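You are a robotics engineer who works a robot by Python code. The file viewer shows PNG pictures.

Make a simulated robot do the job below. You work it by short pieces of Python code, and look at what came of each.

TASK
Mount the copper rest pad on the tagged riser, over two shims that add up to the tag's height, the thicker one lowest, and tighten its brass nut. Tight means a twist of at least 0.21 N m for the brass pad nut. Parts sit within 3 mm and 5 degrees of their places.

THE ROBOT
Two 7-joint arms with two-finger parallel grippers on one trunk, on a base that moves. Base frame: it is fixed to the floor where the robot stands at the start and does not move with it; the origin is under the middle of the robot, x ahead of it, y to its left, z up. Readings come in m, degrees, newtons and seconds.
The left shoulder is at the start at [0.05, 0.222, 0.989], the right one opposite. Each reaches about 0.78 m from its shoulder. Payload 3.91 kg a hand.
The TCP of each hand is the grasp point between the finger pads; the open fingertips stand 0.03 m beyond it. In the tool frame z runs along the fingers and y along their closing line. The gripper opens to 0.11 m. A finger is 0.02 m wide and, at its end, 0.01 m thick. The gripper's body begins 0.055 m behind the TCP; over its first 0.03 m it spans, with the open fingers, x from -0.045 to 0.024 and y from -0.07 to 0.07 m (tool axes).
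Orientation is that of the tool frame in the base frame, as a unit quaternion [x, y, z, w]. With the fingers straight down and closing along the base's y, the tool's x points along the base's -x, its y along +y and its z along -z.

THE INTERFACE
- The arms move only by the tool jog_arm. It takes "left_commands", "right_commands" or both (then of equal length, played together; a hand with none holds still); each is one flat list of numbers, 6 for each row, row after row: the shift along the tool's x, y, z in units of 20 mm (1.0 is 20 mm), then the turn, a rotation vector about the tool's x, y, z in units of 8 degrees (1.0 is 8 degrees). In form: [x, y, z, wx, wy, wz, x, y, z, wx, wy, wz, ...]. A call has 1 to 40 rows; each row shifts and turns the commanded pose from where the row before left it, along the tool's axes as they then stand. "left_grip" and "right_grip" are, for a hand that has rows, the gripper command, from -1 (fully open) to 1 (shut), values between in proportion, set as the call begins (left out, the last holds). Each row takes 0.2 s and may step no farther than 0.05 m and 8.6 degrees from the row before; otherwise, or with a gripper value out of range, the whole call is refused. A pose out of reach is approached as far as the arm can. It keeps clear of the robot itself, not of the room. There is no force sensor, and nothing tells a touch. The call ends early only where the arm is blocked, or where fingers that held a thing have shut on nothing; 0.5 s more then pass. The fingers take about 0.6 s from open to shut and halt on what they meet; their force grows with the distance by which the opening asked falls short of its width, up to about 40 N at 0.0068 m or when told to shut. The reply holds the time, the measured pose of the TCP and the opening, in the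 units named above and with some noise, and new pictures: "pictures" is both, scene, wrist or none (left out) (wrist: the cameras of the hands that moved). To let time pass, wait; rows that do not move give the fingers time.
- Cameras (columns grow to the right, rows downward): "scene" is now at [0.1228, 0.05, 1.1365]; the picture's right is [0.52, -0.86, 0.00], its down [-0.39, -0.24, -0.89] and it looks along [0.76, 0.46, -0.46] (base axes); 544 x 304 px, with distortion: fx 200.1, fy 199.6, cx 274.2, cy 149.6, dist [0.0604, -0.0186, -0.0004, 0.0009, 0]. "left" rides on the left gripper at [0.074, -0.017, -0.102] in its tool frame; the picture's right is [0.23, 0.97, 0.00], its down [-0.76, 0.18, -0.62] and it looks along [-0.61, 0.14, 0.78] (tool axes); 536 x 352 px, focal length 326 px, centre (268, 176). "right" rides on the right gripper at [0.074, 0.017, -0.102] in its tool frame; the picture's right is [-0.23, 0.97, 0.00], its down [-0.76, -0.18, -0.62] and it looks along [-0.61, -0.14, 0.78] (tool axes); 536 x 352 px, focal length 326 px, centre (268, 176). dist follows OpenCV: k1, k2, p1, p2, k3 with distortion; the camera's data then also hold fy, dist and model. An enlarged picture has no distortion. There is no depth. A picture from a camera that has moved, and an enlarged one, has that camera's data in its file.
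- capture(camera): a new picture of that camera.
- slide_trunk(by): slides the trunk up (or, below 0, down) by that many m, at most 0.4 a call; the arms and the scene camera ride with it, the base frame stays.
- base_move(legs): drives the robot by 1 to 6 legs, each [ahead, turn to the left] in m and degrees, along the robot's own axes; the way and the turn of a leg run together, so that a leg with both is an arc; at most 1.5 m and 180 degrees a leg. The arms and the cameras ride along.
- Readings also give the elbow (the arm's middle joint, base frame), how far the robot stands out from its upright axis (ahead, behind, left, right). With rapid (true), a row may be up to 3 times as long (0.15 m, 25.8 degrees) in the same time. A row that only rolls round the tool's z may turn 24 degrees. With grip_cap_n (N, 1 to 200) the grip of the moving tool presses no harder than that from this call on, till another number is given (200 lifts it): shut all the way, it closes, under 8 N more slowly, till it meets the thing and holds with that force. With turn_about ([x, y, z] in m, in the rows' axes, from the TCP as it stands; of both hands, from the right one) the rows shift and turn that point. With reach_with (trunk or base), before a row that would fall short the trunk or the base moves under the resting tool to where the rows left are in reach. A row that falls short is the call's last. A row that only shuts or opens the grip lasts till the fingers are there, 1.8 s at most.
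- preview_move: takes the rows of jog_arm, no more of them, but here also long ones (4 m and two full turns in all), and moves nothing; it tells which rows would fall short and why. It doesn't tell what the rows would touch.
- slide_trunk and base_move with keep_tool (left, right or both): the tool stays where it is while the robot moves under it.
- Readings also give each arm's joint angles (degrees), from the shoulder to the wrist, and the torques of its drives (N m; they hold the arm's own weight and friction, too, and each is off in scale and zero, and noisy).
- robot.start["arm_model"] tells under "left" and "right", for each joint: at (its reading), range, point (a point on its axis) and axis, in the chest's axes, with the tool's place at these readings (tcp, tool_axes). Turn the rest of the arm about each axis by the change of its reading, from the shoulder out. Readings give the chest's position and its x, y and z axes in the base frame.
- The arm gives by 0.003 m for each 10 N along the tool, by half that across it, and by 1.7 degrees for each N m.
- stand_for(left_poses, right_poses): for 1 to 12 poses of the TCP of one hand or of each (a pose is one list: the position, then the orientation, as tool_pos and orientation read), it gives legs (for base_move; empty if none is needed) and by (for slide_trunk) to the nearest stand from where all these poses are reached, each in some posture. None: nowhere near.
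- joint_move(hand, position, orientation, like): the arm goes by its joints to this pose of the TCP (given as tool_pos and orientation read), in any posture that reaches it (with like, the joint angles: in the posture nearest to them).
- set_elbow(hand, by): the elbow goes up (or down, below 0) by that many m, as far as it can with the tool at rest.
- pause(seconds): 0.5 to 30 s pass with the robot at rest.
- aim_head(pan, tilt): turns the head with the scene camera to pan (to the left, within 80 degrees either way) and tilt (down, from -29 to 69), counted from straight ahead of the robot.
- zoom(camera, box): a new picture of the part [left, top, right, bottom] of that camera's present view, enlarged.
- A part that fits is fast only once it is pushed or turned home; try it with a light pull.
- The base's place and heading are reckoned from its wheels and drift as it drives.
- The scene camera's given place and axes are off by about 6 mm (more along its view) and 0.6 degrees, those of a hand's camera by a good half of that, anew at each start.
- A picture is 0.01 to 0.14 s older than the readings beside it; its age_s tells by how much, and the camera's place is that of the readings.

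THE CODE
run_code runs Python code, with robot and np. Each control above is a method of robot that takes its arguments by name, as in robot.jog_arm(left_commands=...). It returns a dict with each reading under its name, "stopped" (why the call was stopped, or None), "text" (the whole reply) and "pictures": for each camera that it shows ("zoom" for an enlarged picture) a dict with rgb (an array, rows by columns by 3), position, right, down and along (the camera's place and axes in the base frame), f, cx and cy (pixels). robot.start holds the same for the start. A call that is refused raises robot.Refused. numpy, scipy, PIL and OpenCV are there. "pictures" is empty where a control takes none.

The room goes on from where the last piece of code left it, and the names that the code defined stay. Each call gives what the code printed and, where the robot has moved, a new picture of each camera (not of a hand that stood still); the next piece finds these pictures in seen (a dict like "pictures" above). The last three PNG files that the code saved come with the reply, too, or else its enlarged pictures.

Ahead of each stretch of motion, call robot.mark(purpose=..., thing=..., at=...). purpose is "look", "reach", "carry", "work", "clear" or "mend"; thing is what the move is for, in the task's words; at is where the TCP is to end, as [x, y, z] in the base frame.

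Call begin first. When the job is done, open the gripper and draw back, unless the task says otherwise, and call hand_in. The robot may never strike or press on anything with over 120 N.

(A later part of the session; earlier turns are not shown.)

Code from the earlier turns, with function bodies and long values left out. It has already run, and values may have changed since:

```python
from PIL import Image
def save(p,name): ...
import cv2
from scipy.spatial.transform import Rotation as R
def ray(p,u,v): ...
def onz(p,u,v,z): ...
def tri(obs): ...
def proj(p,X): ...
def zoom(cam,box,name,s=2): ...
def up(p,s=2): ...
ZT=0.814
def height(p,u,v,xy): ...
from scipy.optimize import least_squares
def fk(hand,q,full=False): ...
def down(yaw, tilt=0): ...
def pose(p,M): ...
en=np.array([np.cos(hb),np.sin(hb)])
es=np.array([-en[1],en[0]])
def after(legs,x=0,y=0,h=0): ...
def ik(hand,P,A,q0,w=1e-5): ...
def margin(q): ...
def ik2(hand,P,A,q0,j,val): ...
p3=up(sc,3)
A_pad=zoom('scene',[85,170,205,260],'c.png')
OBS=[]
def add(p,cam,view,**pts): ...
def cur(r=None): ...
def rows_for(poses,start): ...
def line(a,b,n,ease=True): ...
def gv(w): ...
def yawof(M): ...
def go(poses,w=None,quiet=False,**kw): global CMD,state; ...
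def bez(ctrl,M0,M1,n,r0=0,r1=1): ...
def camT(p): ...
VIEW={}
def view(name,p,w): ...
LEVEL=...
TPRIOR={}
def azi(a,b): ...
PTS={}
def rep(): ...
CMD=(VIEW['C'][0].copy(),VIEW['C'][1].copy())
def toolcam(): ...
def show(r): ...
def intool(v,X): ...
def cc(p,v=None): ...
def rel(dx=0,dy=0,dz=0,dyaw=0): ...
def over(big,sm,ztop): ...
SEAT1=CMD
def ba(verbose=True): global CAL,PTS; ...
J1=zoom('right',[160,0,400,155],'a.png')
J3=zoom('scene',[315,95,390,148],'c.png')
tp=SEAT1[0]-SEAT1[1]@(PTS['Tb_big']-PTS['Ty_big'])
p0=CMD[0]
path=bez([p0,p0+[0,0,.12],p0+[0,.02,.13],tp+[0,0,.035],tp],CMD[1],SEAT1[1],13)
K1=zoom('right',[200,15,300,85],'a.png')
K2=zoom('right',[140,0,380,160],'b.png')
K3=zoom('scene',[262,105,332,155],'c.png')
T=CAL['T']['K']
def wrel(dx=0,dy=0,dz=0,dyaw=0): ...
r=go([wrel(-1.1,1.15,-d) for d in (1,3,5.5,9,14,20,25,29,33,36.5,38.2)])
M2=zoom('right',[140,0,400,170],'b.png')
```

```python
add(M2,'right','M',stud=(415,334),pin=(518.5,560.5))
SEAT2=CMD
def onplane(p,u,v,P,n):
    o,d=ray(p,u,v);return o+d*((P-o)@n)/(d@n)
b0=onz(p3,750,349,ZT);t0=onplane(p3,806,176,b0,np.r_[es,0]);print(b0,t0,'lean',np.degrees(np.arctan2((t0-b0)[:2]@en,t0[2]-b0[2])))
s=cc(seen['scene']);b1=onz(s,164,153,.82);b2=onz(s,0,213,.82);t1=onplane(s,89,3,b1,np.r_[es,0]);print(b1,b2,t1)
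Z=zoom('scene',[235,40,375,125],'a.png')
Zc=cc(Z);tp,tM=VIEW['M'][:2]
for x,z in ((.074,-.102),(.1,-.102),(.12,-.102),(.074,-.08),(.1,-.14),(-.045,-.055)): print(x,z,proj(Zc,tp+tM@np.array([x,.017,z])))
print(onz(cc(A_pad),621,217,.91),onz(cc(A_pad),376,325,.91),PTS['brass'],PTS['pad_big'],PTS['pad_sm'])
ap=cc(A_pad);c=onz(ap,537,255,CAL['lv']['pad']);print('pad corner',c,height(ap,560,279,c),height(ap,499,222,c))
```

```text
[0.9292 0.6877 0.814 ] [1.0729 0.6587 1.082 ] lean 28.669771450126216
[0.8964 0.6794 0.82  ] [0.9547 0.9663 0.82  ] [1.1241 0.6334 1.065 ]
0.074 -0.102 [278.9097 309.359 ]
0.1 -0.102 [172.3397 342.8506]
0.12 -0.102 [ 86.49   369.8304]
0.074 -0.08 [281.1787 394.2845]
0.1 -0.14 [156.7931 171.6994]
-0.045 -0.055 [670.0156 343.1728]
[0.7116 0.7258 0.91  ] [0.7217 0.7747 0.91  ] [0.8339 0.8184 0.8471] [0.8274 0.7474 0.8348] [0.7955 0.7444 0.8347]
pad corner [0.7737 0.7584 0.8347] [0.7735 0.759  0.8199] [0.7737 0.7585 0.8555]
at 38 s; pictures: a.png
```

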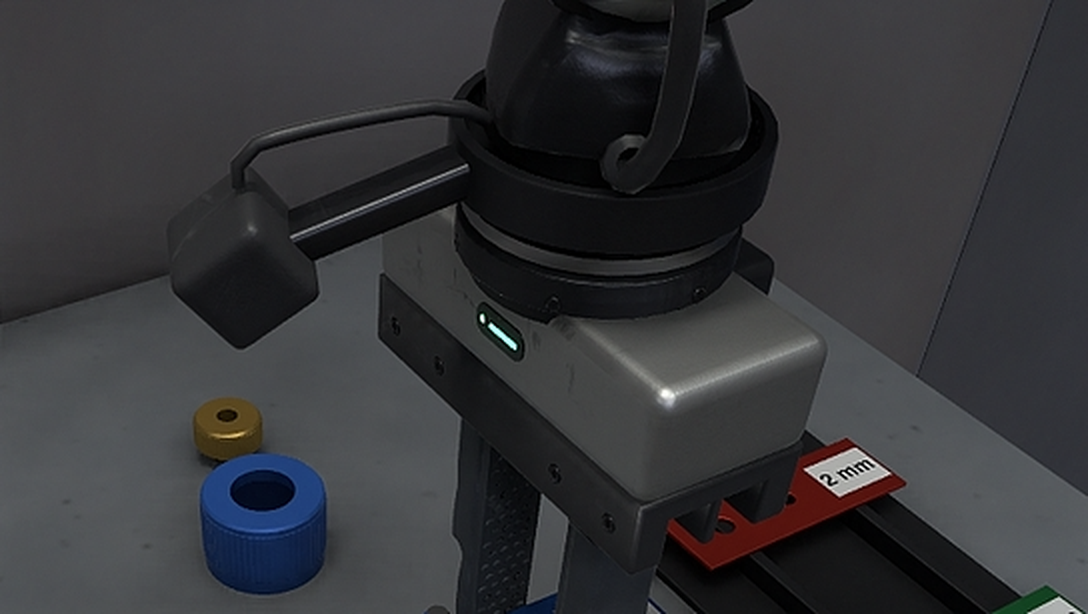

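```python
ub=PTS['pad_big']-PTS['pad_sm'];ub[2]=0;ub/=np.linalg.norm(ub)
tb=PTS['pad_big']-0.021*ub+[.0005,.0005,0];tb[2]=.878
p0=CMD[0]
path=bez([p0,p0+[0,0,.10],p0+[0.0,.02,.09],tb+[0,0,.14],tb],CMD[1],down(5.5),17,r0=.12,r1=.92)
print(np.array([np.r_[p,yawof(M)] for p,M in path]))
pv=robot.preview_move(right_commands=rows_for(path,CMD))['text'];print(pv)
if 'every row' in pv:
    robot.mark(purpose='clear',thing='3 mm shim',at=[float(CMD[0][0]),float(CMD[0][1]),0.96])
    r=go([CMD,CMD],w=0.05,quiet=True)
    robot.mark(purpose='reach',thing='copper rest pad',at=[float(tb[0]),float(tb[1]),.855])
    r=go(path)
    N1=zoom('right',[140,10,400,180],'a.png')
    N2=zoom('scene',[262,112,332,162],'b.png')
    N3=zoom('scene',[85,140,205,225],'c.png')
    view('N',N1,r['right_width'])
```

```text
[[ 0.6813  0.4324  0.9325 78.0882]
 [ 0.6816  0.4338  0.9497 78.0882]
 [ 0.6833  0.4396  0.9701 78.0882]
 [ 0.689   0.4561  0.9879 73.3323]
 [ 0.6985  0.4814  0.9973 67.4852]
 [ 0.7097  0.5105  1.0006 61.0794]
 [ 0.7221  0.5416  1.0003 54.2605]
 [ 0.735   0.5736  0.9971 47.1879]
 [ 0.7482  0.6056  0.9914 40.0297]
 [ 0.761   0.6367  0.9832 32.9571]
 [ 0.7732  0.666   0.9726 26.1382]
 [ 0.7842  0.6922  0.9593 19.7324]
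 [ 0.7935  0.7142  0.9435 13.8853]
 [ 0.8004  0.7306  0.9256  8.7232]
 [ 0.8047  0.7406  0.9072  5.5   ]
 [ 0.8066  0.745   0.8907  5.5   ]
 [ 0.807   0.7459  0.878   5.5   ]]
every row is in reach
t 42.4 stop None pc [0.8052 0.7455 0.8743] yaw 5.98 z [ 0.0002  0.0001 -1.    ] w 0.0506 
  err cam [-1.8 -0.4 -3.7] read [-1.3 -0.7 -1.6] fk [-2.  -0.2 -1.8] q [108.5, -5.4, -117.2, 80.9, -65.1, 66.1, 58.9] tau [8.38, 1.18, 4.62, -2.8, -0.01, 0.0, 0.04] chest [0.3851, 0.7517, 1.0902]
at 42 s; pictures: scene, right, a.png, b.png, c.png
```

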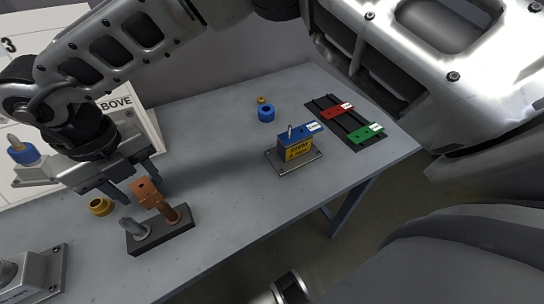

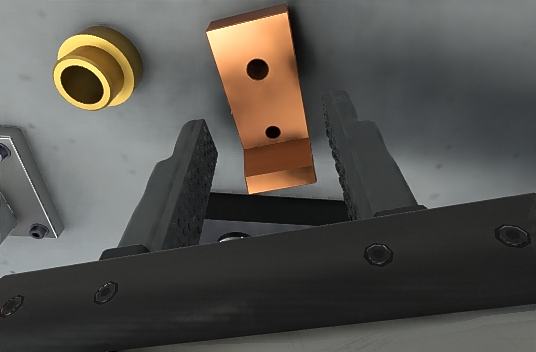

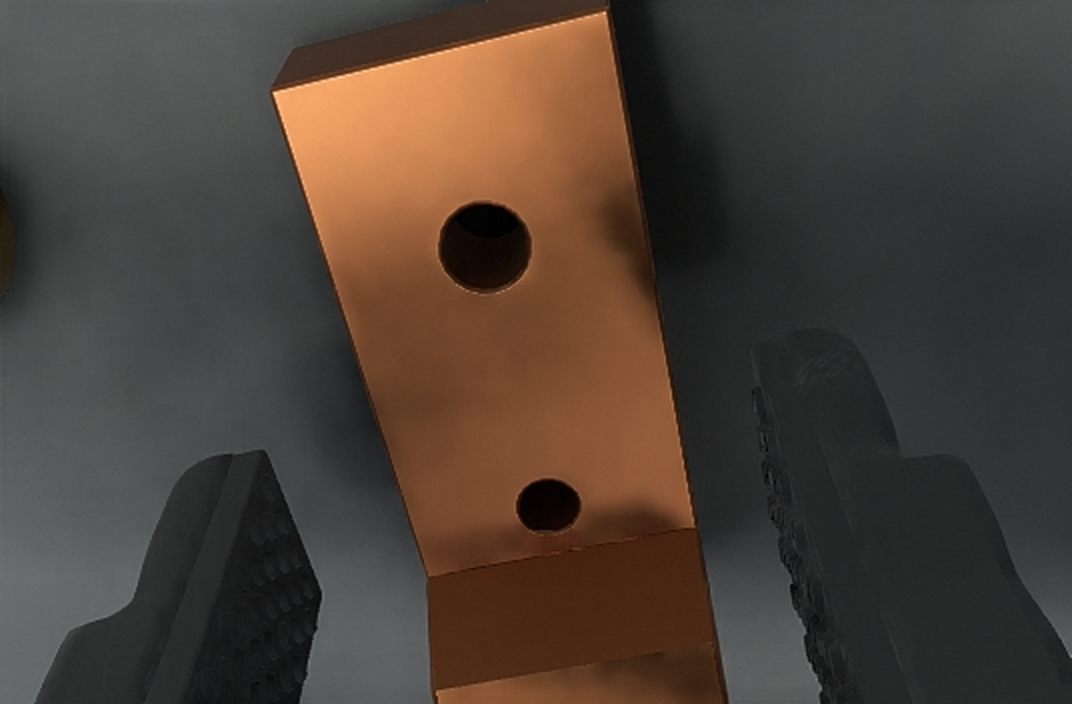

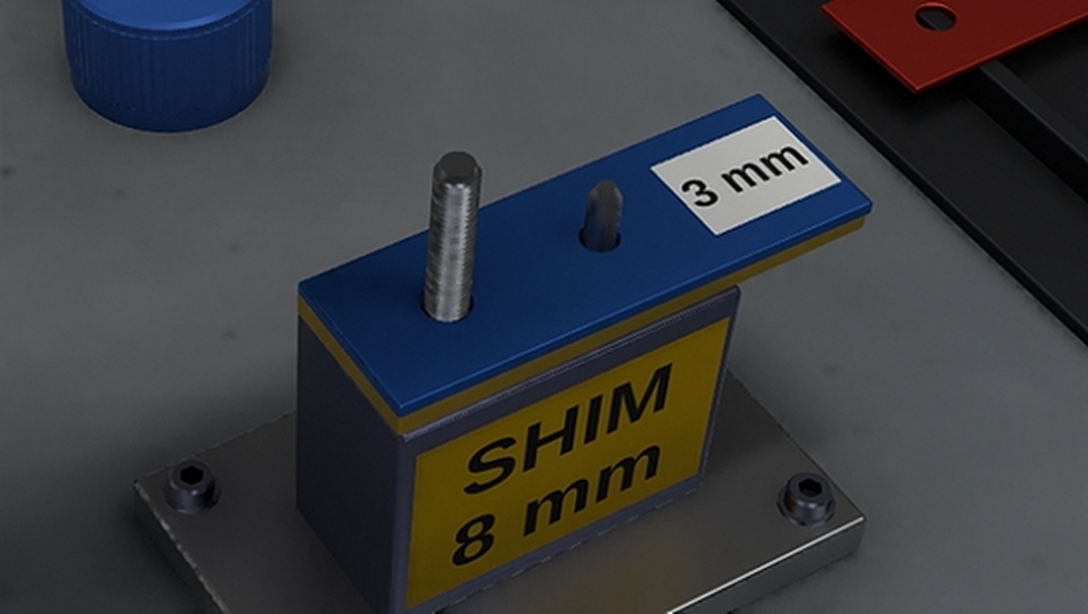

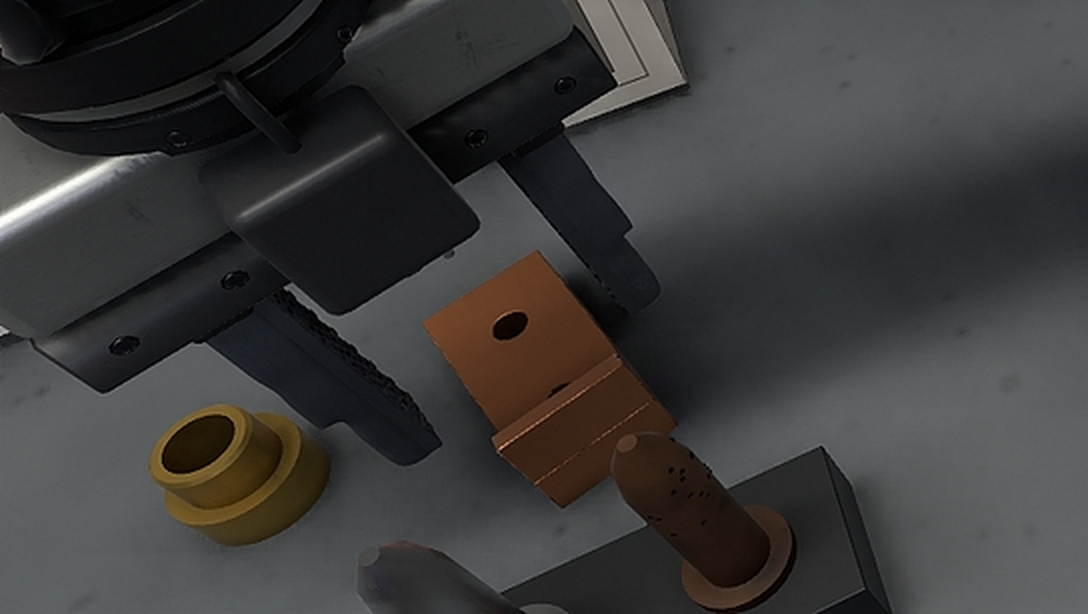

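```python
add(N1,'right','N',pad_big=(485,247.5),pad_sm=(548.5,505.5),pad_l=(272,92),pad_r=(607,11),Fpm=(263,449),Fmm=(322,595),pad_lb=(294,47))
add(seen['right'],'right','N',brass=(82,84.5))
add(N3,'scene','N',pad_big=(510,325),Fmm=(442,443),Fmp=(629,316))
add(A_pad,'scene','A',pad_fb=(560,279),pad_ft=(537,255))
ba()
for n in ['pad_big','pad_sm','pad_l','pad_r']: print(n,PTS[n],intool('N',PTS[n]).round(2))
print(height(cc(N1,'N'),294,47,PTS['pad_l']),azi('pad_big','pad_sm'))
```

```text
hand [-3.364   0.0333  2.5991] [ 0.3951  0.0223 -0.062 ] 
scene [ 3.111  -5.3081 -0.4088] [ 0.1231 -0.0417 -0.0251] finger [-0.2582  0.9164 -0.4077]
{'pad': 0.8344, 'plate': 0.8282, 'rack': 0.8227, 'rail': 0.8331, 'ris': 0.8842, 'scr': 0.8336}
rms 0.5775866082321456 [('s_bl', 'scene', 'A', [0.9, -3.3]), ('Fmp', 'right', 'O', [-1.5, -2.9])]
H [0.6819 0.4308 0.9154] 78.39 [ 0.0028  0.001  -1.    ] [ 0.82 -0.24  0.66]
I [0.6574 0.2537 0.8737] 75.28 [-0.0012 -0.005  -1.    ] [0.09 0.85 0.47]
J [0.6574 0.2539 0.8613] 75.28 [ 0.001  -0.0039 -1.    ] [-0.22 -0.74 -0.08]
K [0.6826 0.4292 0.9575] 78.29 [-0.0055  0.0006 -1.    ] [-0.27  0.34  0.5 ]
M [0.6809 0.4308 0.9194] 78.15 [ 0.0029 -0.0021 -1.    ] [ 0.69 -0.56 -0.07]
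N [0.8053 0.746  0.8746] 5.98 [ 0.0002  0.0002 -1.    ] [0.11 0.49 0.28]
pad_big [0.8273 0.7473 0.8344] [22.    1.03 40.13]
pad_sm [0.7954 0.7442 0.8344] [-10.02   0.76  40.17]
pad_l [0.8451 0.7658 0.8344] [ 41.66 -15.57  40.19]
pad_r [0.8483 0.7326 0.8344] [41.42 17.83 40.13]
[0.8453 0.766  0.8169] (np.float64(5.480324323674113), np.float64(0.032021181618312355))
at 42 s; pictures: none, as the robot has not moved
```

```python
r=go(line(CMD,rel(0.6,0.85,21.8,-0.5),4))
r=go([CMD],w=0,grip_cap_n=30)
P1=zoom('right',[140,10,400,180],'a.png')
P3=zoom('scene',[85,150,205,235],'c.png')
view('P',P1,r['right_width'])
```

```text
t 43.7 stop None pc [0.8047 0.7445 0.8539] yaw 5.48 z [ 0.0001 -0.0016 -1.    ] w 0.0506 
  err cam [-2.9 -0.6 -2.3] read [-1.6 -0.4 -1.1] fk [-2.9  0.2 -1.4] q [107.1, -6.5, -119.8, 80.4, -65.3, 63.4, 59.3] tau [9.21, 1.37, 4.74, -2.32, 0.05, 0.03, 0.02] chest [0.385, 0.7518, 1.0896]
t 44.6 stop None pc [0.8056 0.744  0.8542] yaw 5.15 z [ 0.0006 -0.0004 -1.    ] w 0.0341 
  err cam [-2.  -1.2 -2. ] read [-1.5 -0.6 -1. ] fk [-2.8 -0.  -1.4] q [107.1, -6.5, -119.8, 80.4, -65.3, 63.4, 59.6] tau [8.84, 1.75, 4.75, -2.23, 0.12, 0.07, 0.03] chest [0.3851, 0.7516, 1.0896]
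at 45 s; pictures: scene, right, a.png, c.png
```

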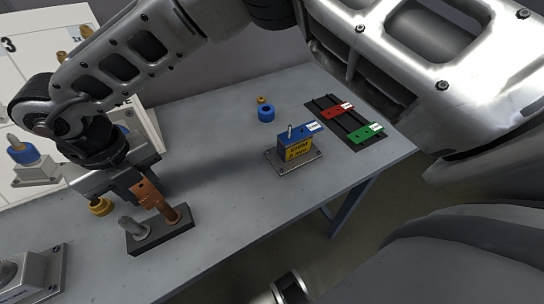

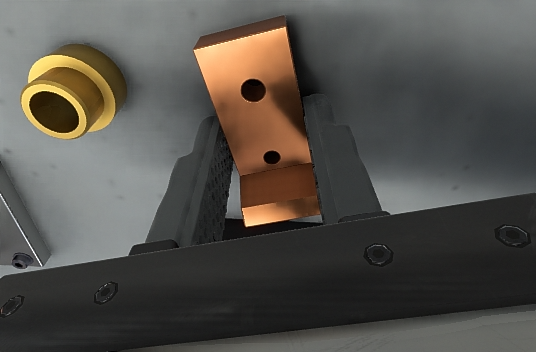

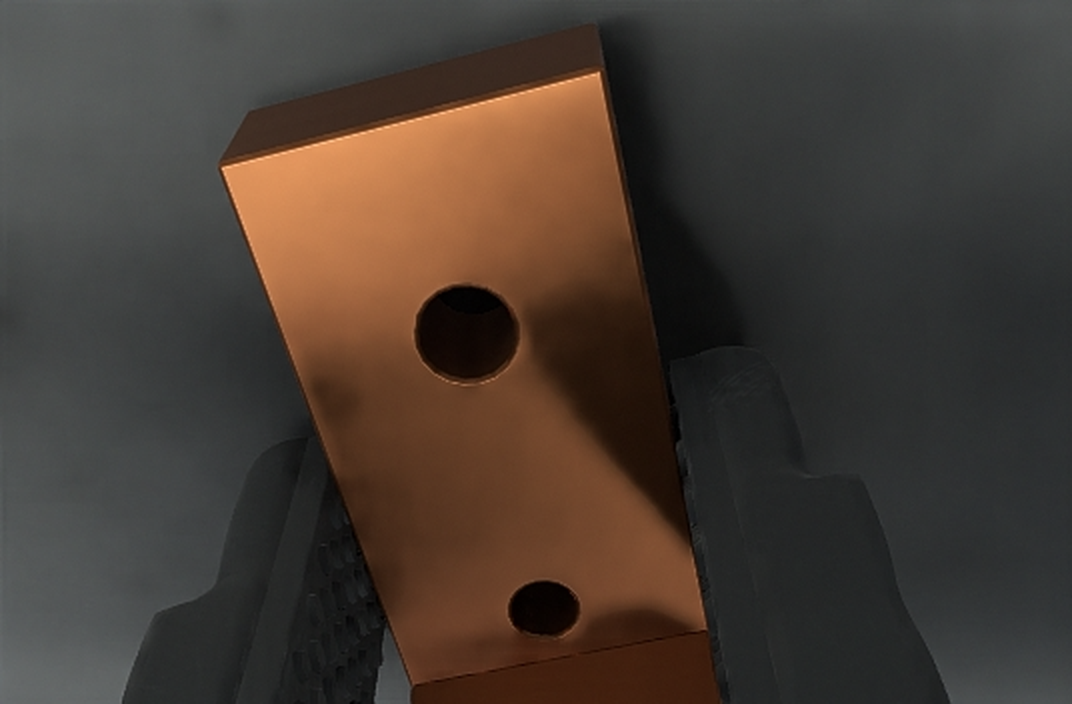

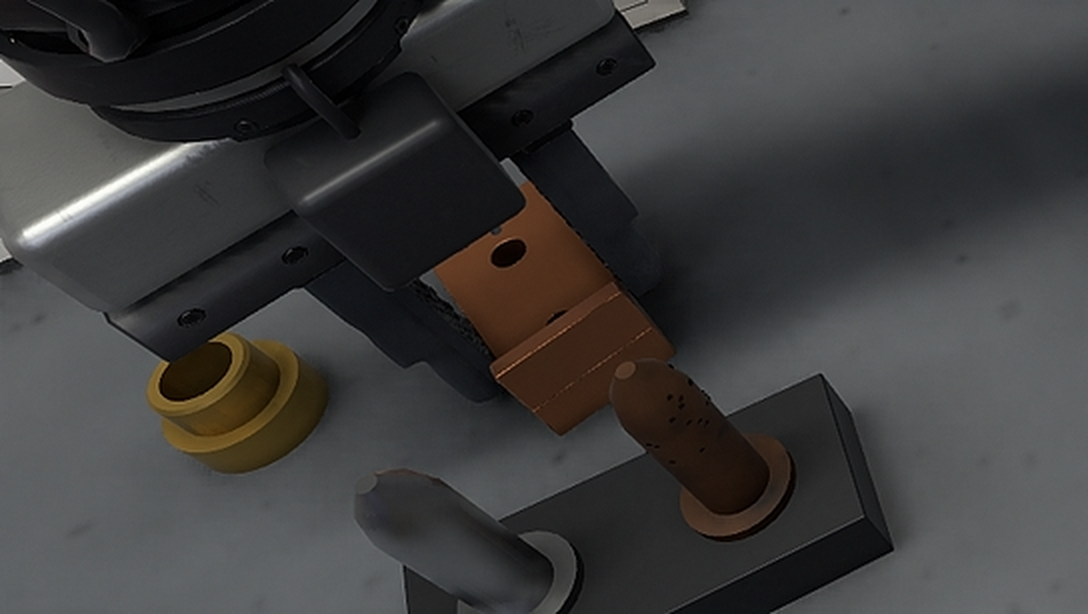

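```python
add(P1,'right','P',Tp_big=(467,334),Tp_sm=(544,609.5))
add(seen['right'],'right','P',brass=(54.3,112.3))
add(P3,'scene','P',Tp_big=(508.5,253))
TPRIOR['Tp_big']=(np.array([.022,0,.0195]),np.array([.01,.0003,.001]));TPRIOR['Tp_sm']=(np.array([-.01,0,.0195]),np.array([.01,.0002,.001]))
ba();print(PTS['Tp_big']*1e3,PTS['Tp_sm']*1e3)
OFF=np.array([.0006,.00115,0])
M=down(78.05);tp=PTS['stud']-M@PTS['Tp_big']+OFF;tp[2]=.9675;print(tp)
robot.mark(purpose='carry',thing='copper rest pad',at=[float(tp[0]),float(tp[1]),0.928])
p0=CMD[0]
path=bez([p0,p0+[0,0,.15],p0+[0,-.04,.16],tp+[0,0,.045],tp],CMD[1],M,19,r0=.25,r1=.93)
print(np.array([np.r_[p,yawof(M)] for p,M in path]))
pv=robot.preview_move(right_commands=rows_for(path,CMD))['text'];print(pv)
if 'every row' in pv:
    r=go(path)
    Q1=zoom('right',[205,50,305,120],'a.png')
    Q2=zoom('right',[120,0,400,190],'b.png')
    Q3=zoom('scene',[258,98,336,155],'c.png')
    view('Q',Q1,r['right_width'])
```

```text
hand [-3.4074  0.0462  2.8944] [ 0.3881  0.0154 -0.0487] 
scene [ 3.3838 -5.4424 -0.7583] [ 0.1205 -0.0244 -0.008 ] finger [-0.2727  0.8998 -0.2058]
{'pad': 0.8343, 'plate': 0.828, 'rack': 0.8225, 'rail': 0.8329, 'ris': 0.884, 'scr': 0.8335}
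rms 0.5734091605287409 [('s_bl', 'scene', 'A', [0.9, -3.3]), ('Fmp', 'right', 'O', [-1.4, -3.0])]
I [0.6574 0.2537 0.8737] 75.28 [-0.0012 -0.005  -1.    ] [0.1  0.83 0.48]
J [0.6574 0.2539 0.8614] 75.27 [ 0.001  -0.0039 -1.    ] [-0.22 -0.76 -0.07]
K [0.6826 0.4291 0.9575] 78.30 [-0.0055  0.0006 -1.    ] [-0.24  0.3   0.54]
M [0.6809 0.4307 0.9194] 78.15 [ 0.0029 -0.0021 -1.    ] [ 0.71 -0.61 -0.04]
N [0.8053 0.7457 0.8746] 5.98 [ 0.0002  0.0002 -1.    ] [0.16 0.21 0.33]
P [0.8056 0.7448 0.8541] 5.15 [ 0.0006 -0.0003 -1.    ] [-0.04  0.81 -0.07]
[21.7458 -0.1919 19.4042] [-10.2557  -0.0205  19.2653]
[0.6851 0.4455 0.9675]
[[ 0.8076  0.745   0.867   5.    ]
 [ 0.8076  0.7446  0.8813  5.    ]
 [ 0.8074  0.7433  0.8988  5.    ]
 [ 0.8068  0.7401  0.9192  5.    ]
 [ 0.805   0.7331  0.9415  5.    ]
 [ 0.8008  0.7197  0.9631  6.314 ]
 [ 0.7937  0.6991  0.9802 13.2568]
 [ 0.7843  0.674   0.9914 20.5527]
 [ 0.7735  0.6468  0.9981 28.0645]
 [ 0.7621  0.6189  1.0017 35.6488]
 [ 0.7504  0.5912  1.0029 43.1605]
 [ 0.7388  0.5645  1.0026 50.4565]
 [ 0.7277  0.5391  1.0009 57.3993]
 [ 0.7172  0.5156  0.9982 63.8613]
 [ 0.7077  0.4945  0.9944 69.7278]
 [ 0.6993  0.4762  0.9898 74.9007]
 [ 0.6923  0.4611  0.984  78.05  ]
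 [ 0.6872  0.45    0.9767 78.05  ]
 [ 0.6851  0.4455  0.9675 78.05  ]]
every row is in reach
t 48.8 stop None pc [0.6833 0.4456 0.9661] yaw 78.22 z [ 0.0001  0.0008 -1.    ] w 0.0341 
  err cam [-1.8  0.1 -1.4] read [-2.5  0.7 -1.5] fk [-1.6  1.2 -2. ] q [120.1, 62.0, -110.6, 123.9, -75.0, 87.7, -30.8] tau [6.52, -2.07, 6.22, -1.86, 0.06, 0.03, 0.05] chest [0.3859, 0.7518, 1.0898]
at 49 s; pictures: scene, right, a.png, b.png, c.png
```

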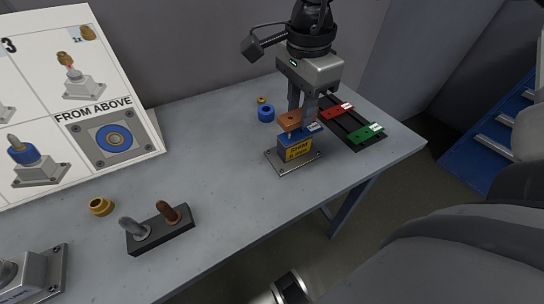

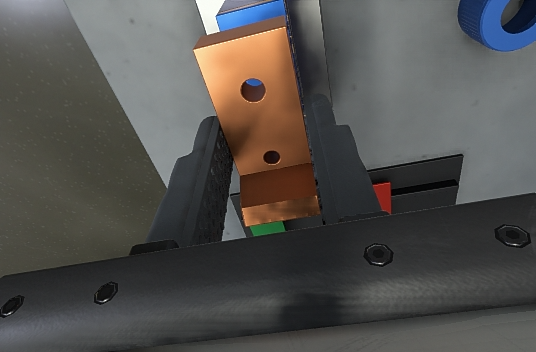

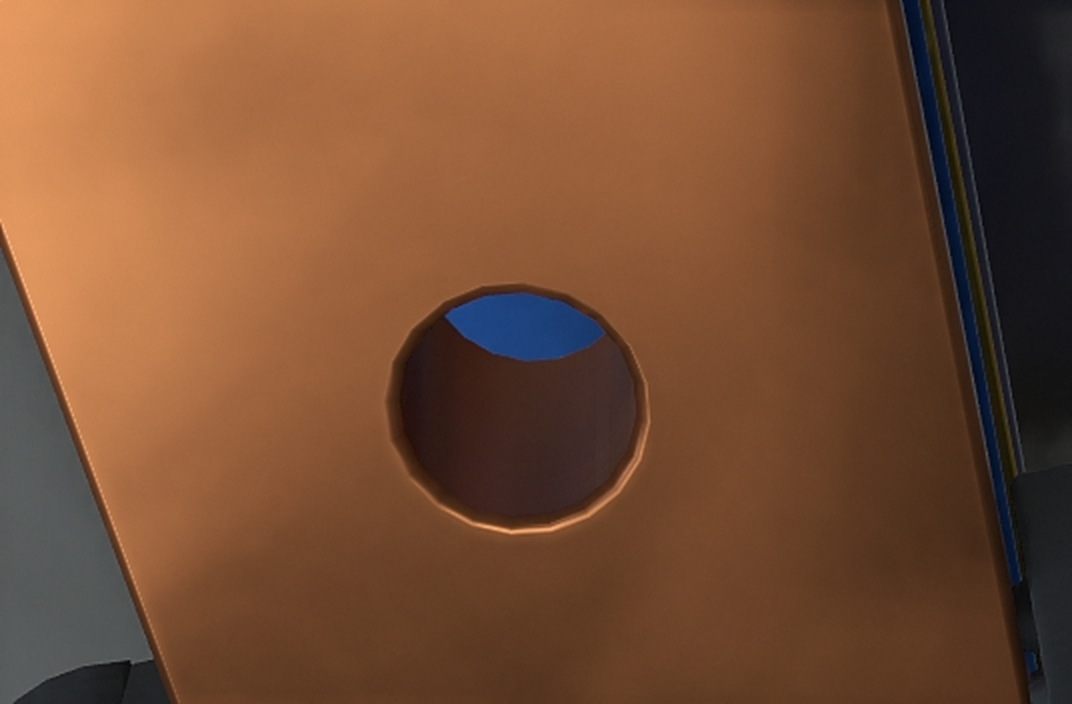

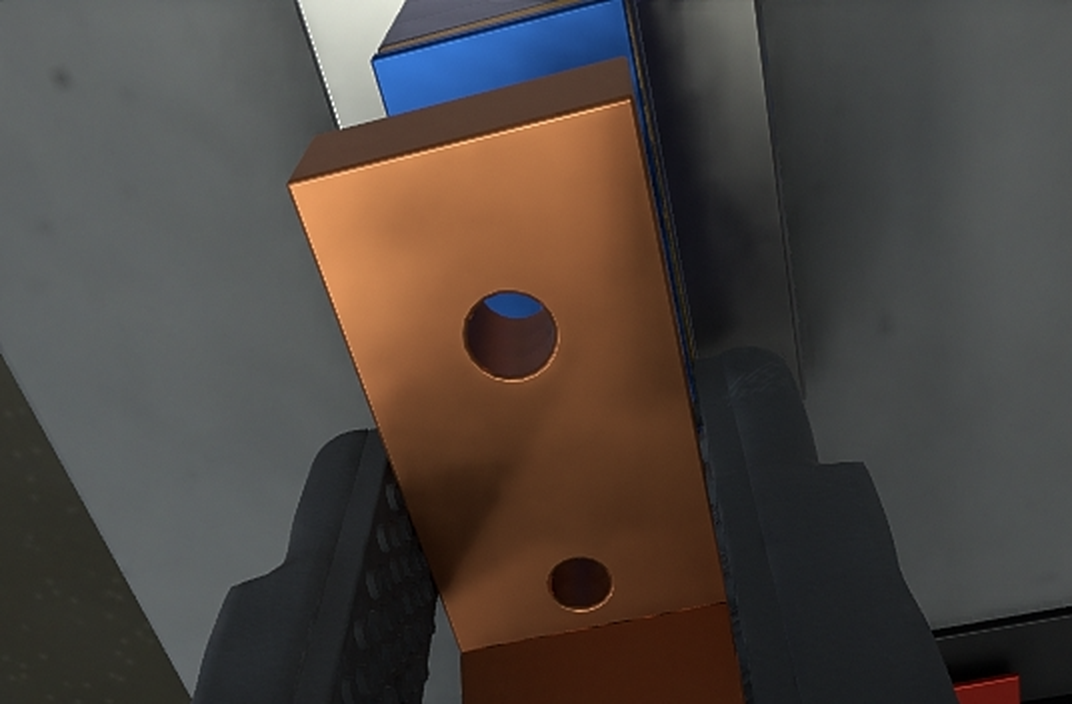

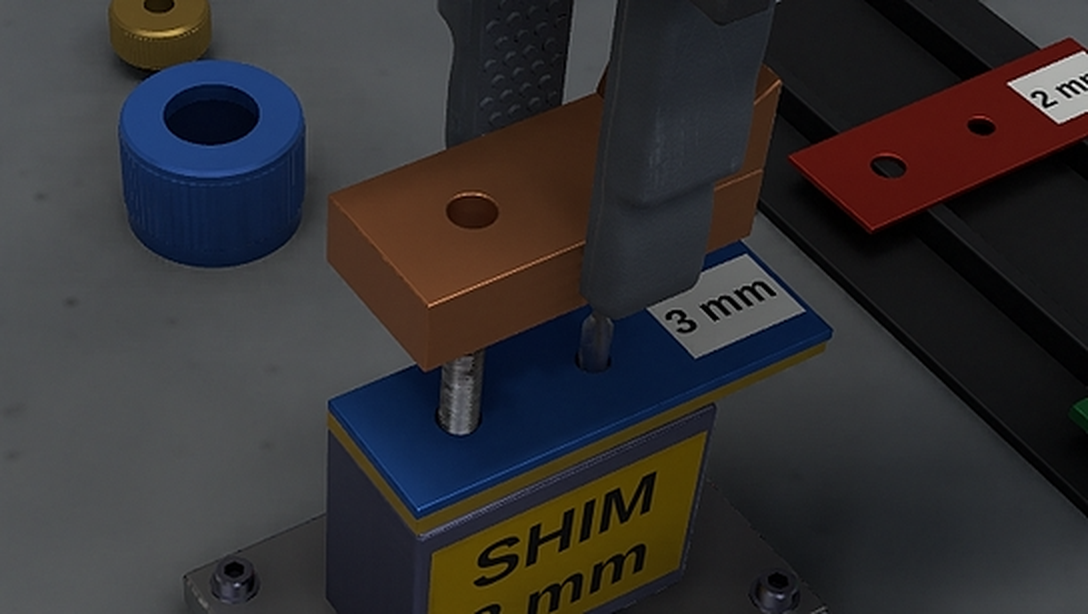

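```python
q3=cc(Q3);sh=[]
for n,uv in dict(s_bl=(234,569),s_fr=(775,580),rd_big=(888.5,166),rd_sm=(981.5,125.5)).items(): sh.append(proj(q3,PTS[n])-uv);print(n,sh[-1])
k3=cc(K3)
for n,uv in dict(s_bl=(190,562),s_fr=(811,574)).items(): print('K',n,proj(k3,PTS[n])-uv)
add(Q2,'right','Q',Tq_big=(511.5,336),Tq_sm=(580.5,584.5),Tq_n=(288,184),Tq_f=(632,98),Tq_nb=(317,134),Tq_fb=(627,57),c_n=(372,58),rd_br=(1020,676))
add(Q3,'scene','Q',Tq_big=(472.5,210),Tq_n=(429,305),Tq_f=(328,195),Tq_nb=(425,371),Tq_fb=(327,260),c_n=(418,511),Fpm=(581,297))
add(N2,'scene','N',c_n=(400,408))
for n,m in dict(Tq_big=(.0217,0,.0194),Tq_sm=(-.0103,0,.0194),Tq_n=(.0415,-.017,.0194),Tq_f=(.0415,.017,.0194),Tq_nb=(.0415,-.017,.0354),Tq_fb=(.0415,.017,.0354)).items(): TPRIOR[n]=(np.array(m),np.array([.002,.0004,.001]))
LEVEL.append((['c_n'],'ris',.008))
ba()
for n in TPRIOR:
    if n[:2]=='Tq':print(n,PTS[n]*1e3)
T=CAL['T']['Q'];print((PTS['stud']-T[0]-T[1]@PTS['Tq_big'])*1e3,(PTS['pin']-T[0]-T[1]@PTS['Tq_sm'])*1e3)
print(intool('Q',PTS['stud']),intool('Q',PTS['c_n']))
Q4=zoom('right',[140,10,400,180],'a.png')
```

```text
s_bl [-0.3599 -0.6048]
s_fr [ 3.8575 -0.6116]
rd_big [-0.0187 -1.8821]
rd_sm [-0.0562 -1.287 ]
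K s_bl [0.2602 0.0382]
K s_fr [-0.2138  0.5499]
hand [-3.1986 -0.0254  3.0422] [ 0.3273  0.0576 -0.0119] 
scene [ 3.527  -5.6288 -0.7883] [ 0.1024 -0.0324  0.0133] finger [-0.2572  0.9198 -0.0419]
{'pad': 0.8343, 'plate': 0.8279, 'rack': 0.8223, 'rail': 0.8327, 'ris': 0.8842, 'scr': 0.8334}
rms 5.531827143775191 [('s_bl', 'scene', 'A', [1.0, -3.3]), ('Fmp', 'right', 'O', [-1.6, -3.1]), ('rd_br', 'right', 'Q', [0.4, 118.5])]
J [0.6574 0.2538 0.8613] 75.28 [ 0.001  -0.0039 -1.    ] [-0.22 -0.8  -0.17]
K [0.6826 0.4291 0.9576] 78.30 [-0.0054  0.0011 -1.    ] [-0.28  0.28  0.6 ]
M [0.6808 0.4306 0.9194] 78.15 [ 0.0029 -0.0021 -1.    ] [ 0.66 -0.7  -0.05]
N [0.8054 0.7457 0.8747] 5.98 [ 0.0002  0.0001 -1.    ] [0.22 0.14 0.45]
P [0.8056 0.7447 0.8541] 5.15 [ 0.0006 -0.0003 -1.    ] [-0.02  0.75 -0.03]
Q [0.6835 0.4464 0.9662] 78.20 [-0.0015 -0.0104 -0.9999] [0.22 0.76 0.06]
Tq_big [21.8232 -0.1185 19.4468]
Tq_sm [-10.1796   0.0194  19.0894]
Tq_n [ 41.5403 -17.0068  19.1986]
Tq_f [41.5748 16.5598 19.6991]
Tq_nb [ 41.6822 -16.8172  35.2712]
Tq_fb [41.6531 16.7437 35.4463]
[  0.9724  -1.8266 -21.5354] [  0.9002  -1.6822 -42.1542]
[20.4607  1.1919 40.9987] [ 40.8502 -15.9609  73.5789]
at 49 s; pictures: a.png
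```

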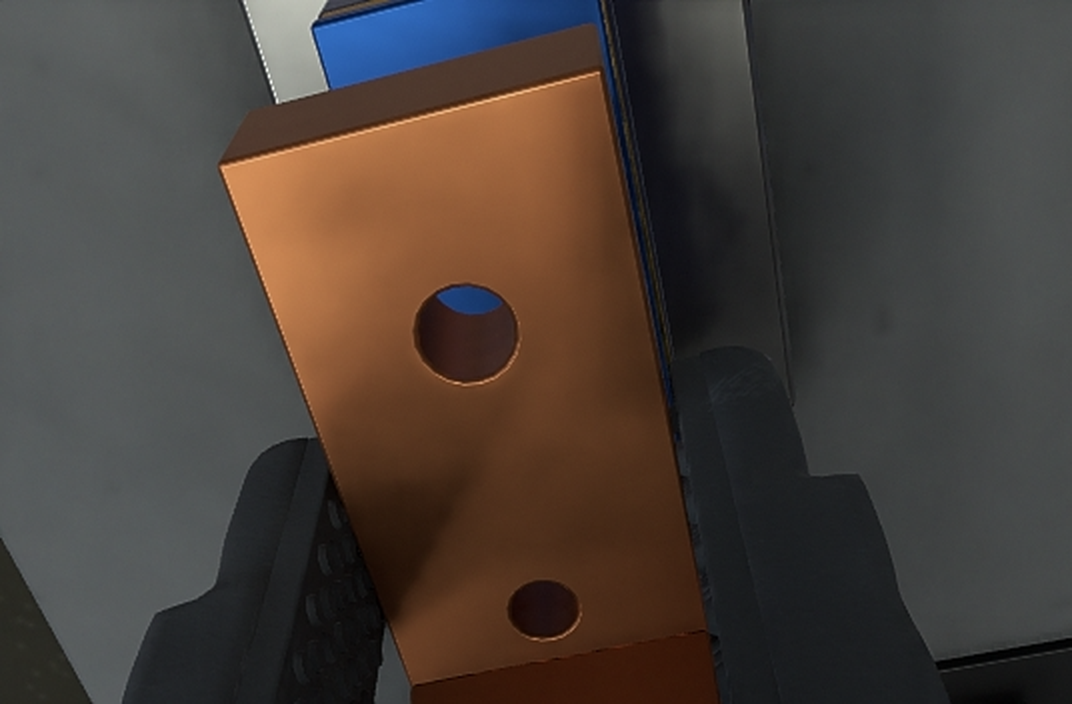

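```python
for o in OBS:
    if o['n']=='rd_br' and o['view']=='Q': o['n']='rd_bl'
add(seen['right'],'right','Q',k_br=(462.5,154.5))
OBS[:]=[o for o in OBS if o['n']!='k_br']
add(Q4,'right','Q',c_n=(313,25))
ba()
T=CAL['T']['Q'];print((PTS['stud']-T[0]-T[1]@PTS['Tq_big'])*1e3,(PTS['pin']-T[0]-T[1]@PTS['Tq_sm'])*1e3)
print(intool('Q',PTS['stud']),intool('Q',PTS['c_n']),PTS['Tq_big']*1e3,PTS['Tq_sm']*1e3,PTS['Tq_n']*1e3)
print([ (n,(down(78.15).T@(PTS[n]-PTS['stud'])*1e3).round(2)) for n in ('c_n','r_fl','r_bl','r_fr','r_br','pin')])
def overlay(p,segs,name):
    im=p['rgb'].copy()
    for a,b in segs:
        for t in np.linspace(0,1,25):
            u=proj(p,a+(b-a)*t);cv2.circle(im,(int(round(u[0])),int(round(u[1]))),1,(255,0,0),-1)
    Image.fromarray(im).save(name)
P=PTS
overlay(cc(Q4,'Q'),[(P['r_bl'],P['r_br']),(P['r_bl'],P['r_fl']),(P['p_bl'],P['p_br']),(P['p_fl'],P['p_fr'])],'a.png')
```

```text
hand [-3.371   0.0742  3.1965] [ 0.3758  0.0103 -0.0434] 
scene [ 3.4139 -5.4503 -0.9441] [ 0.1184 -0.0232  0.0028] finger [-0.2706  0.913   0.1217]
{'pad': 0.8341, 'plate': 0.8278, 'rack': 0.8223, 'rail': 0.8326, 'ris': 0.884, 'scr': 0.8333}
rms 0.5648251389860379 [('s_bl', 'scene', 'A', [0.9, -3.3]), ('Fmp', 'right', 'O', [-1.5, -3.1])]
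J [0.6573 0.2539 0.8614] 75.27 [ 0.001  -0.0039 -1.    ] [-0.24 -0.8  -0.03]
K [0.6826 0.4291 0.9576] 78.30 [-0.0055  0.0007 -1.    ] [-0.25  0.28  0.63]
M [0.6809 0.4307 0.9195] 78.15 [ 0.0029 -0.0021 -1.    ] [ 0.68 -0.65 -0.01]
N [0.8053 0.7457 0.8747] 5.98 [ 0.0002  0.0001 -1.    ] [0.18 0.19 0.44]
P [0.8056 0.7448 0.8541] 5.15 [ 0.0006 -0.0003 -1.    ] [-0.08  0.82 -0.09]
Q [0.6834 0.446  0.9654] 78.23 [-0.0001  0.0005 -1.    ] [ 0.15  0.37 -0.69]
[  0.9373  -1.825  -21.4982] [  0.8783  -1.6493 -41.5241]
[20.3505  1.2427 40.6925] [ 40.7633 -15.9692  73.3956] [21.9563 -0.0507 19.1953] [-10.0496   0.0563  19.0575] [ 41.5655 -16.9488  19.1888]
[('c_n', array([ 20.41, -17.24,  32.69])), ('r_fl', array([ 19.36, -17.06,  40.74])), ('r_bl', array([19.02, 17.53, 40.74])), ('r_fr', array([-51.25, -17.16,  40.71])), ('r_br', array([-51.16,  17.45,  40.73])), ('pin', array([-31.85,   0.06,  19.9 ]))]
at 49 s; pictures: a.png
```

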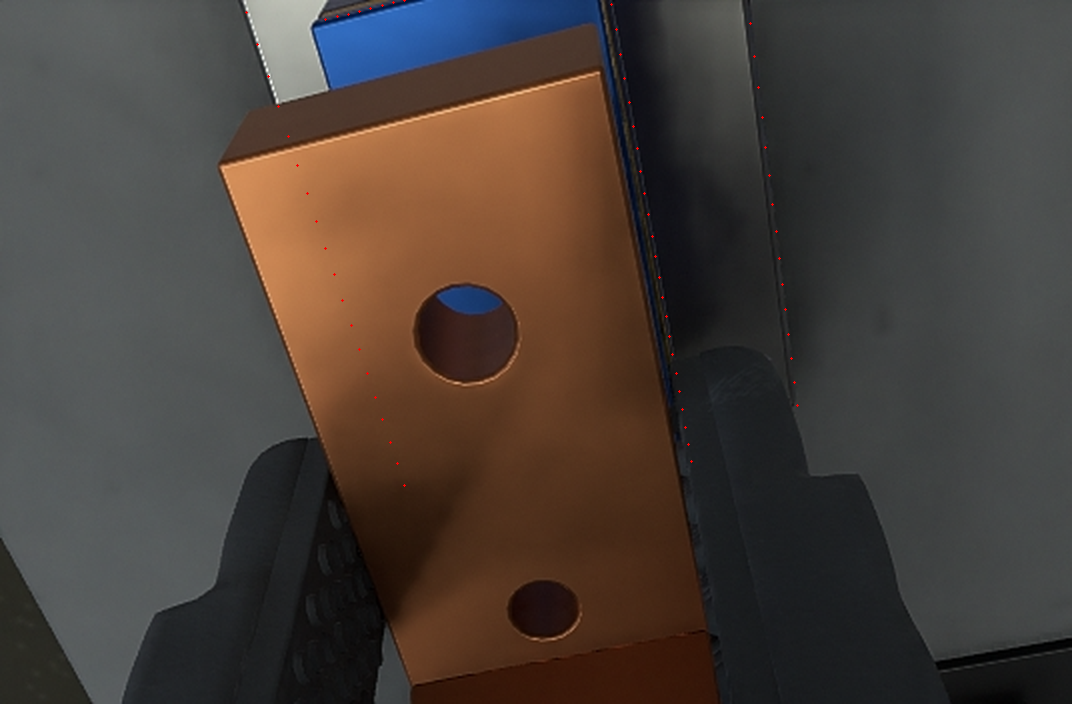

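```python
r=go([wrel(.8,-1.7,-d) for d in (1.5,4,6.5,10,15)])
U1=zoom('right',[205,50,305,120],'a.png')
U2=zoom('right',[140,10,400,180],'b.png')
U3=zoom('scene',[258,98,336,155],'c.png')
view('U',U1,r['right_width'])
```

```text
t 50.2 stop None pc [0.6839 0.4433 0.9503] yaw 78.23 z [-0.0022  0.004  -1.    ] w 0.034 
  err cam [-1.9 -0.5 -2.2] read [-0.8 -0.4 -0.9] fk [-1.   0.4 -1.8] q [118.2, 62.5, -111.5, 124.1, -77.2, 86.1, -31.1] tau [6.56, -2.43, 6.0, -1.41, -0.23, 0.02, 0.14] chest [0.3861, 0.752, 1.0896]
at 50 s; pictures: scene, right, a.png, b.png, c.png
```

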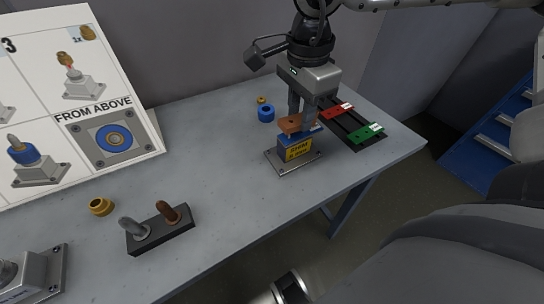

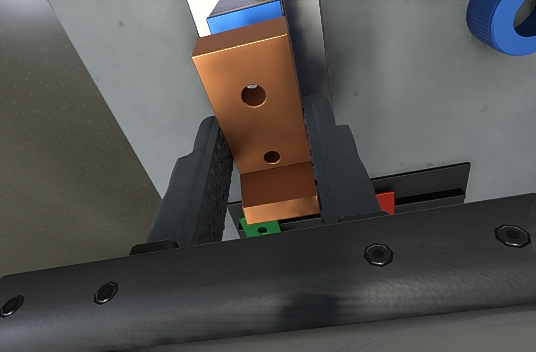

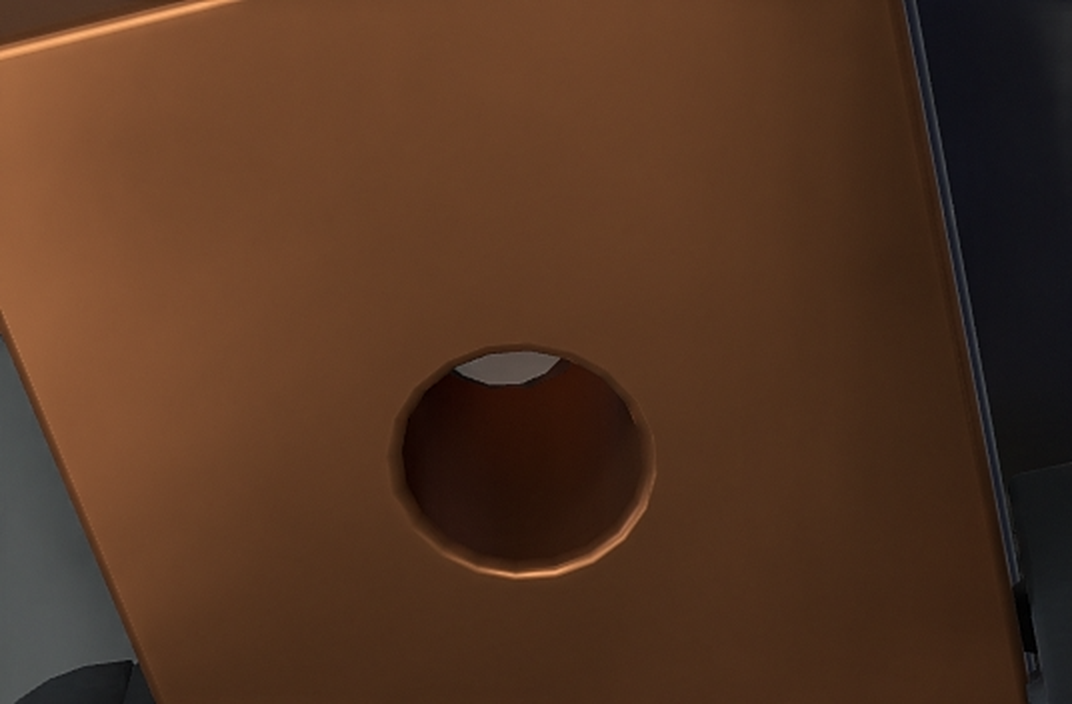

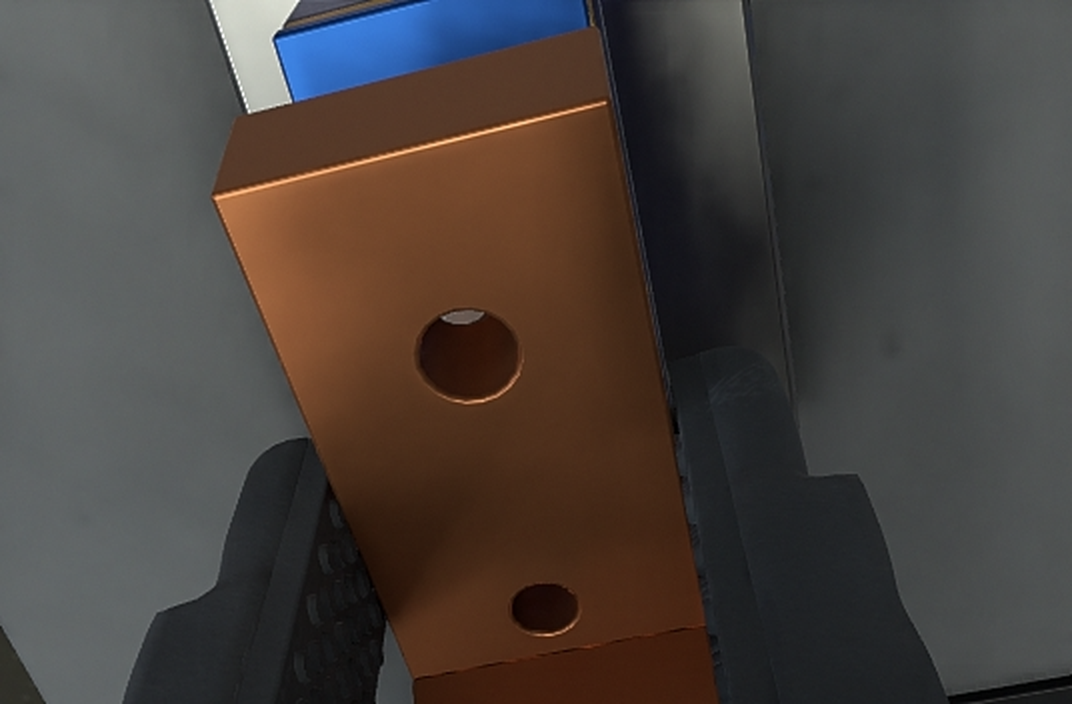

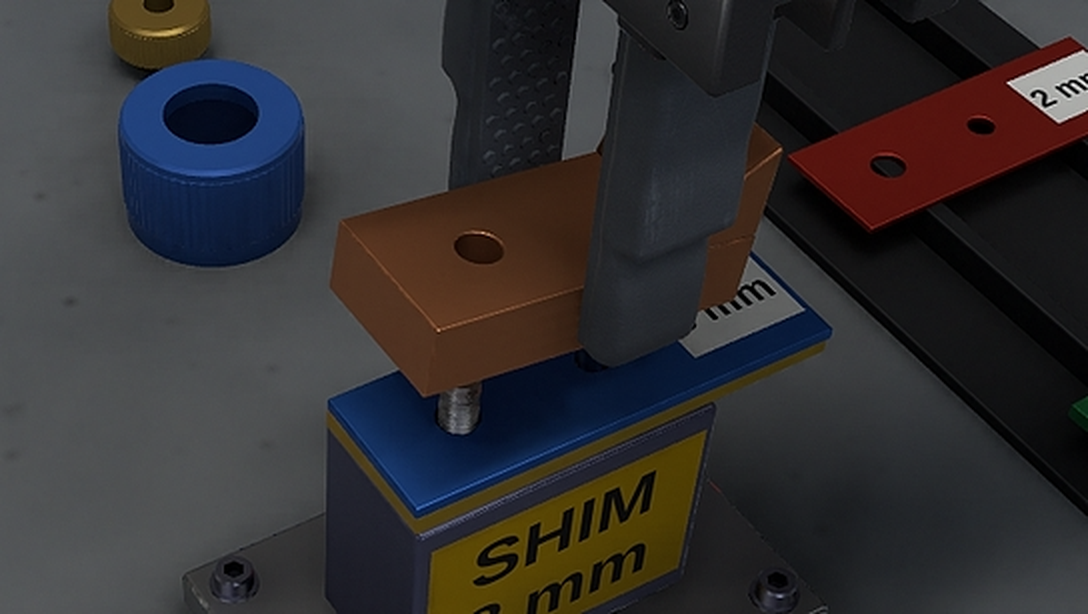

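```python
PADM=dict(big=(0,0,0),sm=(-.032,0,0),n=(.0196,-.0168,0),f=(.0196,.0168,0),nb=(.0197,-.0168,.016),fb=(.0197,.0168,.016))
def fitpad(v,padobs,worldobs,sshift=(0,0)):
    tp0,tM0=VIEW[v][:2]
    def un(x):
        tp=tp0+x[:3];tM=tM0@R.from_rotvec(x[3:6]).as_matrix();return tp,tM,x[6:9],R.from_rotvec(x[9:12]).as_matrix()
    def pr(p,cam,tp,tM,P):
        cp,cM=(CAL['sp'],CAL['sr']) if cam=='s' else (tp+tM@CAL['mp'],tM@CAL['mr'])
        d=(P-cp)@cM;return np.array([p['cx']+p['f']*d[0]/d[2],p['cy']+p['f']*d[1]/d[2]])-(np.array(sshift) if cam=='s' else 0)
    def f(x):
        tp,tM,pp,pM=un(x);res=[]
        for p,cam,d in padobs:
            for n,uv in d.items():
                if n[0]=='F':
                    fx=CAL['fin'];L=np.array([(1 if n[1]=='p' else -1)*(.01+fx[0]),(1 if n[2]=='p' else -1)*(VIEW[v][2]/2+fx[1]),.03+fx[2]])
                else: L=pp+pM@np.array(PADM[n])
                res+=list((pr(p,cam,tp,tM,tp+tM@L)-uv)/(1 if n in('big','sm') else 2))
        for p,d in worldobs:
            for n,uv in d.items(): res+=list((pr(p,'h',tp,tM,PTS[n])-uv)/1.5)
        return np.r_[res,x[:3]/.001,x[3:6]/.002,x[7]/.0003,x[9]/.005,x[11]/.005]
    s=least_squares(f,np.r_[np.zeros(6),.022,0,.019,0,0,0],x_scale=1e-3);tp,tM,pp,pM=un(s.x)
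    Wp,WM=tp+tM@pp,tM@pM
    print('rms',np.sqrt((s.fun**2).mean()),'tool',tp,'-cmd',(tp-CMD[0])*1e3,'\npad in tool',pp*1e3,np.degrees(s.x[9:12]),'pad z axis',WM[:,2],'yaw',yawof(WM))
    print('stud in pad',WM.T@(PTS['stud']-Wp)*1e3,'pin in pad',WM.T@(PTS['pin']-Wp)*1e3,'stud in tool',tM.T@(PTS['stud']-tp)*1e3)
    return tp,tM,pp,pM
fu=fitpad('U',[(U2,'h',dict(big=(469,356),sm=(545,609),n=(213,197),f=(608,101),nb=(237,117),fb=(597,28))),(U3,'s',dict(big=(479,246.5),n=(438,333),f=(342,219),nb=(424,398),fb=(330,286),Fpm=(577,345)))],[(U2,dict(c_n=(273,37))),(up(seen['right']),dict(g_sm=(525,461.5)))],sshift=(1,-.5))
```

```text
rms 4.284955180439409 tool [0.685  0.444  0.9528] -cmd [-0.8585  0.1708  0.2677] 
pad in tool [20.7326 -0.2047 17.1368] [-0.1523  6.776  -0.0927] pad z axis [ 0.0222  0.0989 -0.9949] yaw 78.64871373565605
stud in pad [ 0.487  -0.408  10.6221] pin in pad [-33.2108  -0.6683  27.1966] stud in tool [22.469  -0.5864 27.6284]
at 50 s; pictures: none, as the robot has not moved
```

```python
U4=zoom('right',[215,150,480,245],'a.png')
fu=fitpad('U',[(U2,'h',dict(big=(469,356),sm=(545,609),n=(213,197),f=(608,101),nb=(237,117),fb=(597,28))),(U3,'s',dict(big=(479,246.5),n=(438,333),f=(342,219),nb=(424,398),fb=(330,286),Fpm=(577,345)))],[(U2,dict(c_n=(273,37))),(up(seen['right']),dict(g_big=(525,461.5)))],sshift=(1,-.5))
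def hc(p,tp,tM):
    q=dict(p);cM=tM@CAL['mr'];q.update(position=tp+tM@CAL['mp'],right=cM[:,0],down=cM[:,1],along=cM[:,2]);return q
def circ(im,p,c,r,M=np.eye(3),col=(255,0,0)):
    for a in np.linspace(0,2*np.pi,40):
        u=proj(p,c+M@np.array([r*np.cos(a),r*np.sin(a),0]));cv2.circle(im,(int(round(u[0])),int(round(u[1]))),1,col,-1)
h=hc(U1,*fu[:2]);im=U1['rgb'].copy();circ(im,h,PTS['stud'],.003,col=(0,255,0));circ(im,h,fu[0]+fu[1]@fu[2],.005,fu[1]@fu[3]);Image.fromarray(im).save('b.png')
```

```text
rms 0.5948525489703562 tool [0.6846 0.4429 0.9506] -cmd [-1.223  -0.8645 -1.8538] 
pad in tool [21.0814 -0.0506 16.1866] [-0.1485  7.1198 -0.0753] pad z axis [ 0.0267  0.1254 -0.9917] yaw 78.26204896696865
stud in pad [ 0.6651 -0.5091  9.9515] pin in pad [-33.4702  -0.5251  25.6074] stud in tool [22.9742 -0.5357 25.9803]
at 50 s; pictures: a.png, b.png
```

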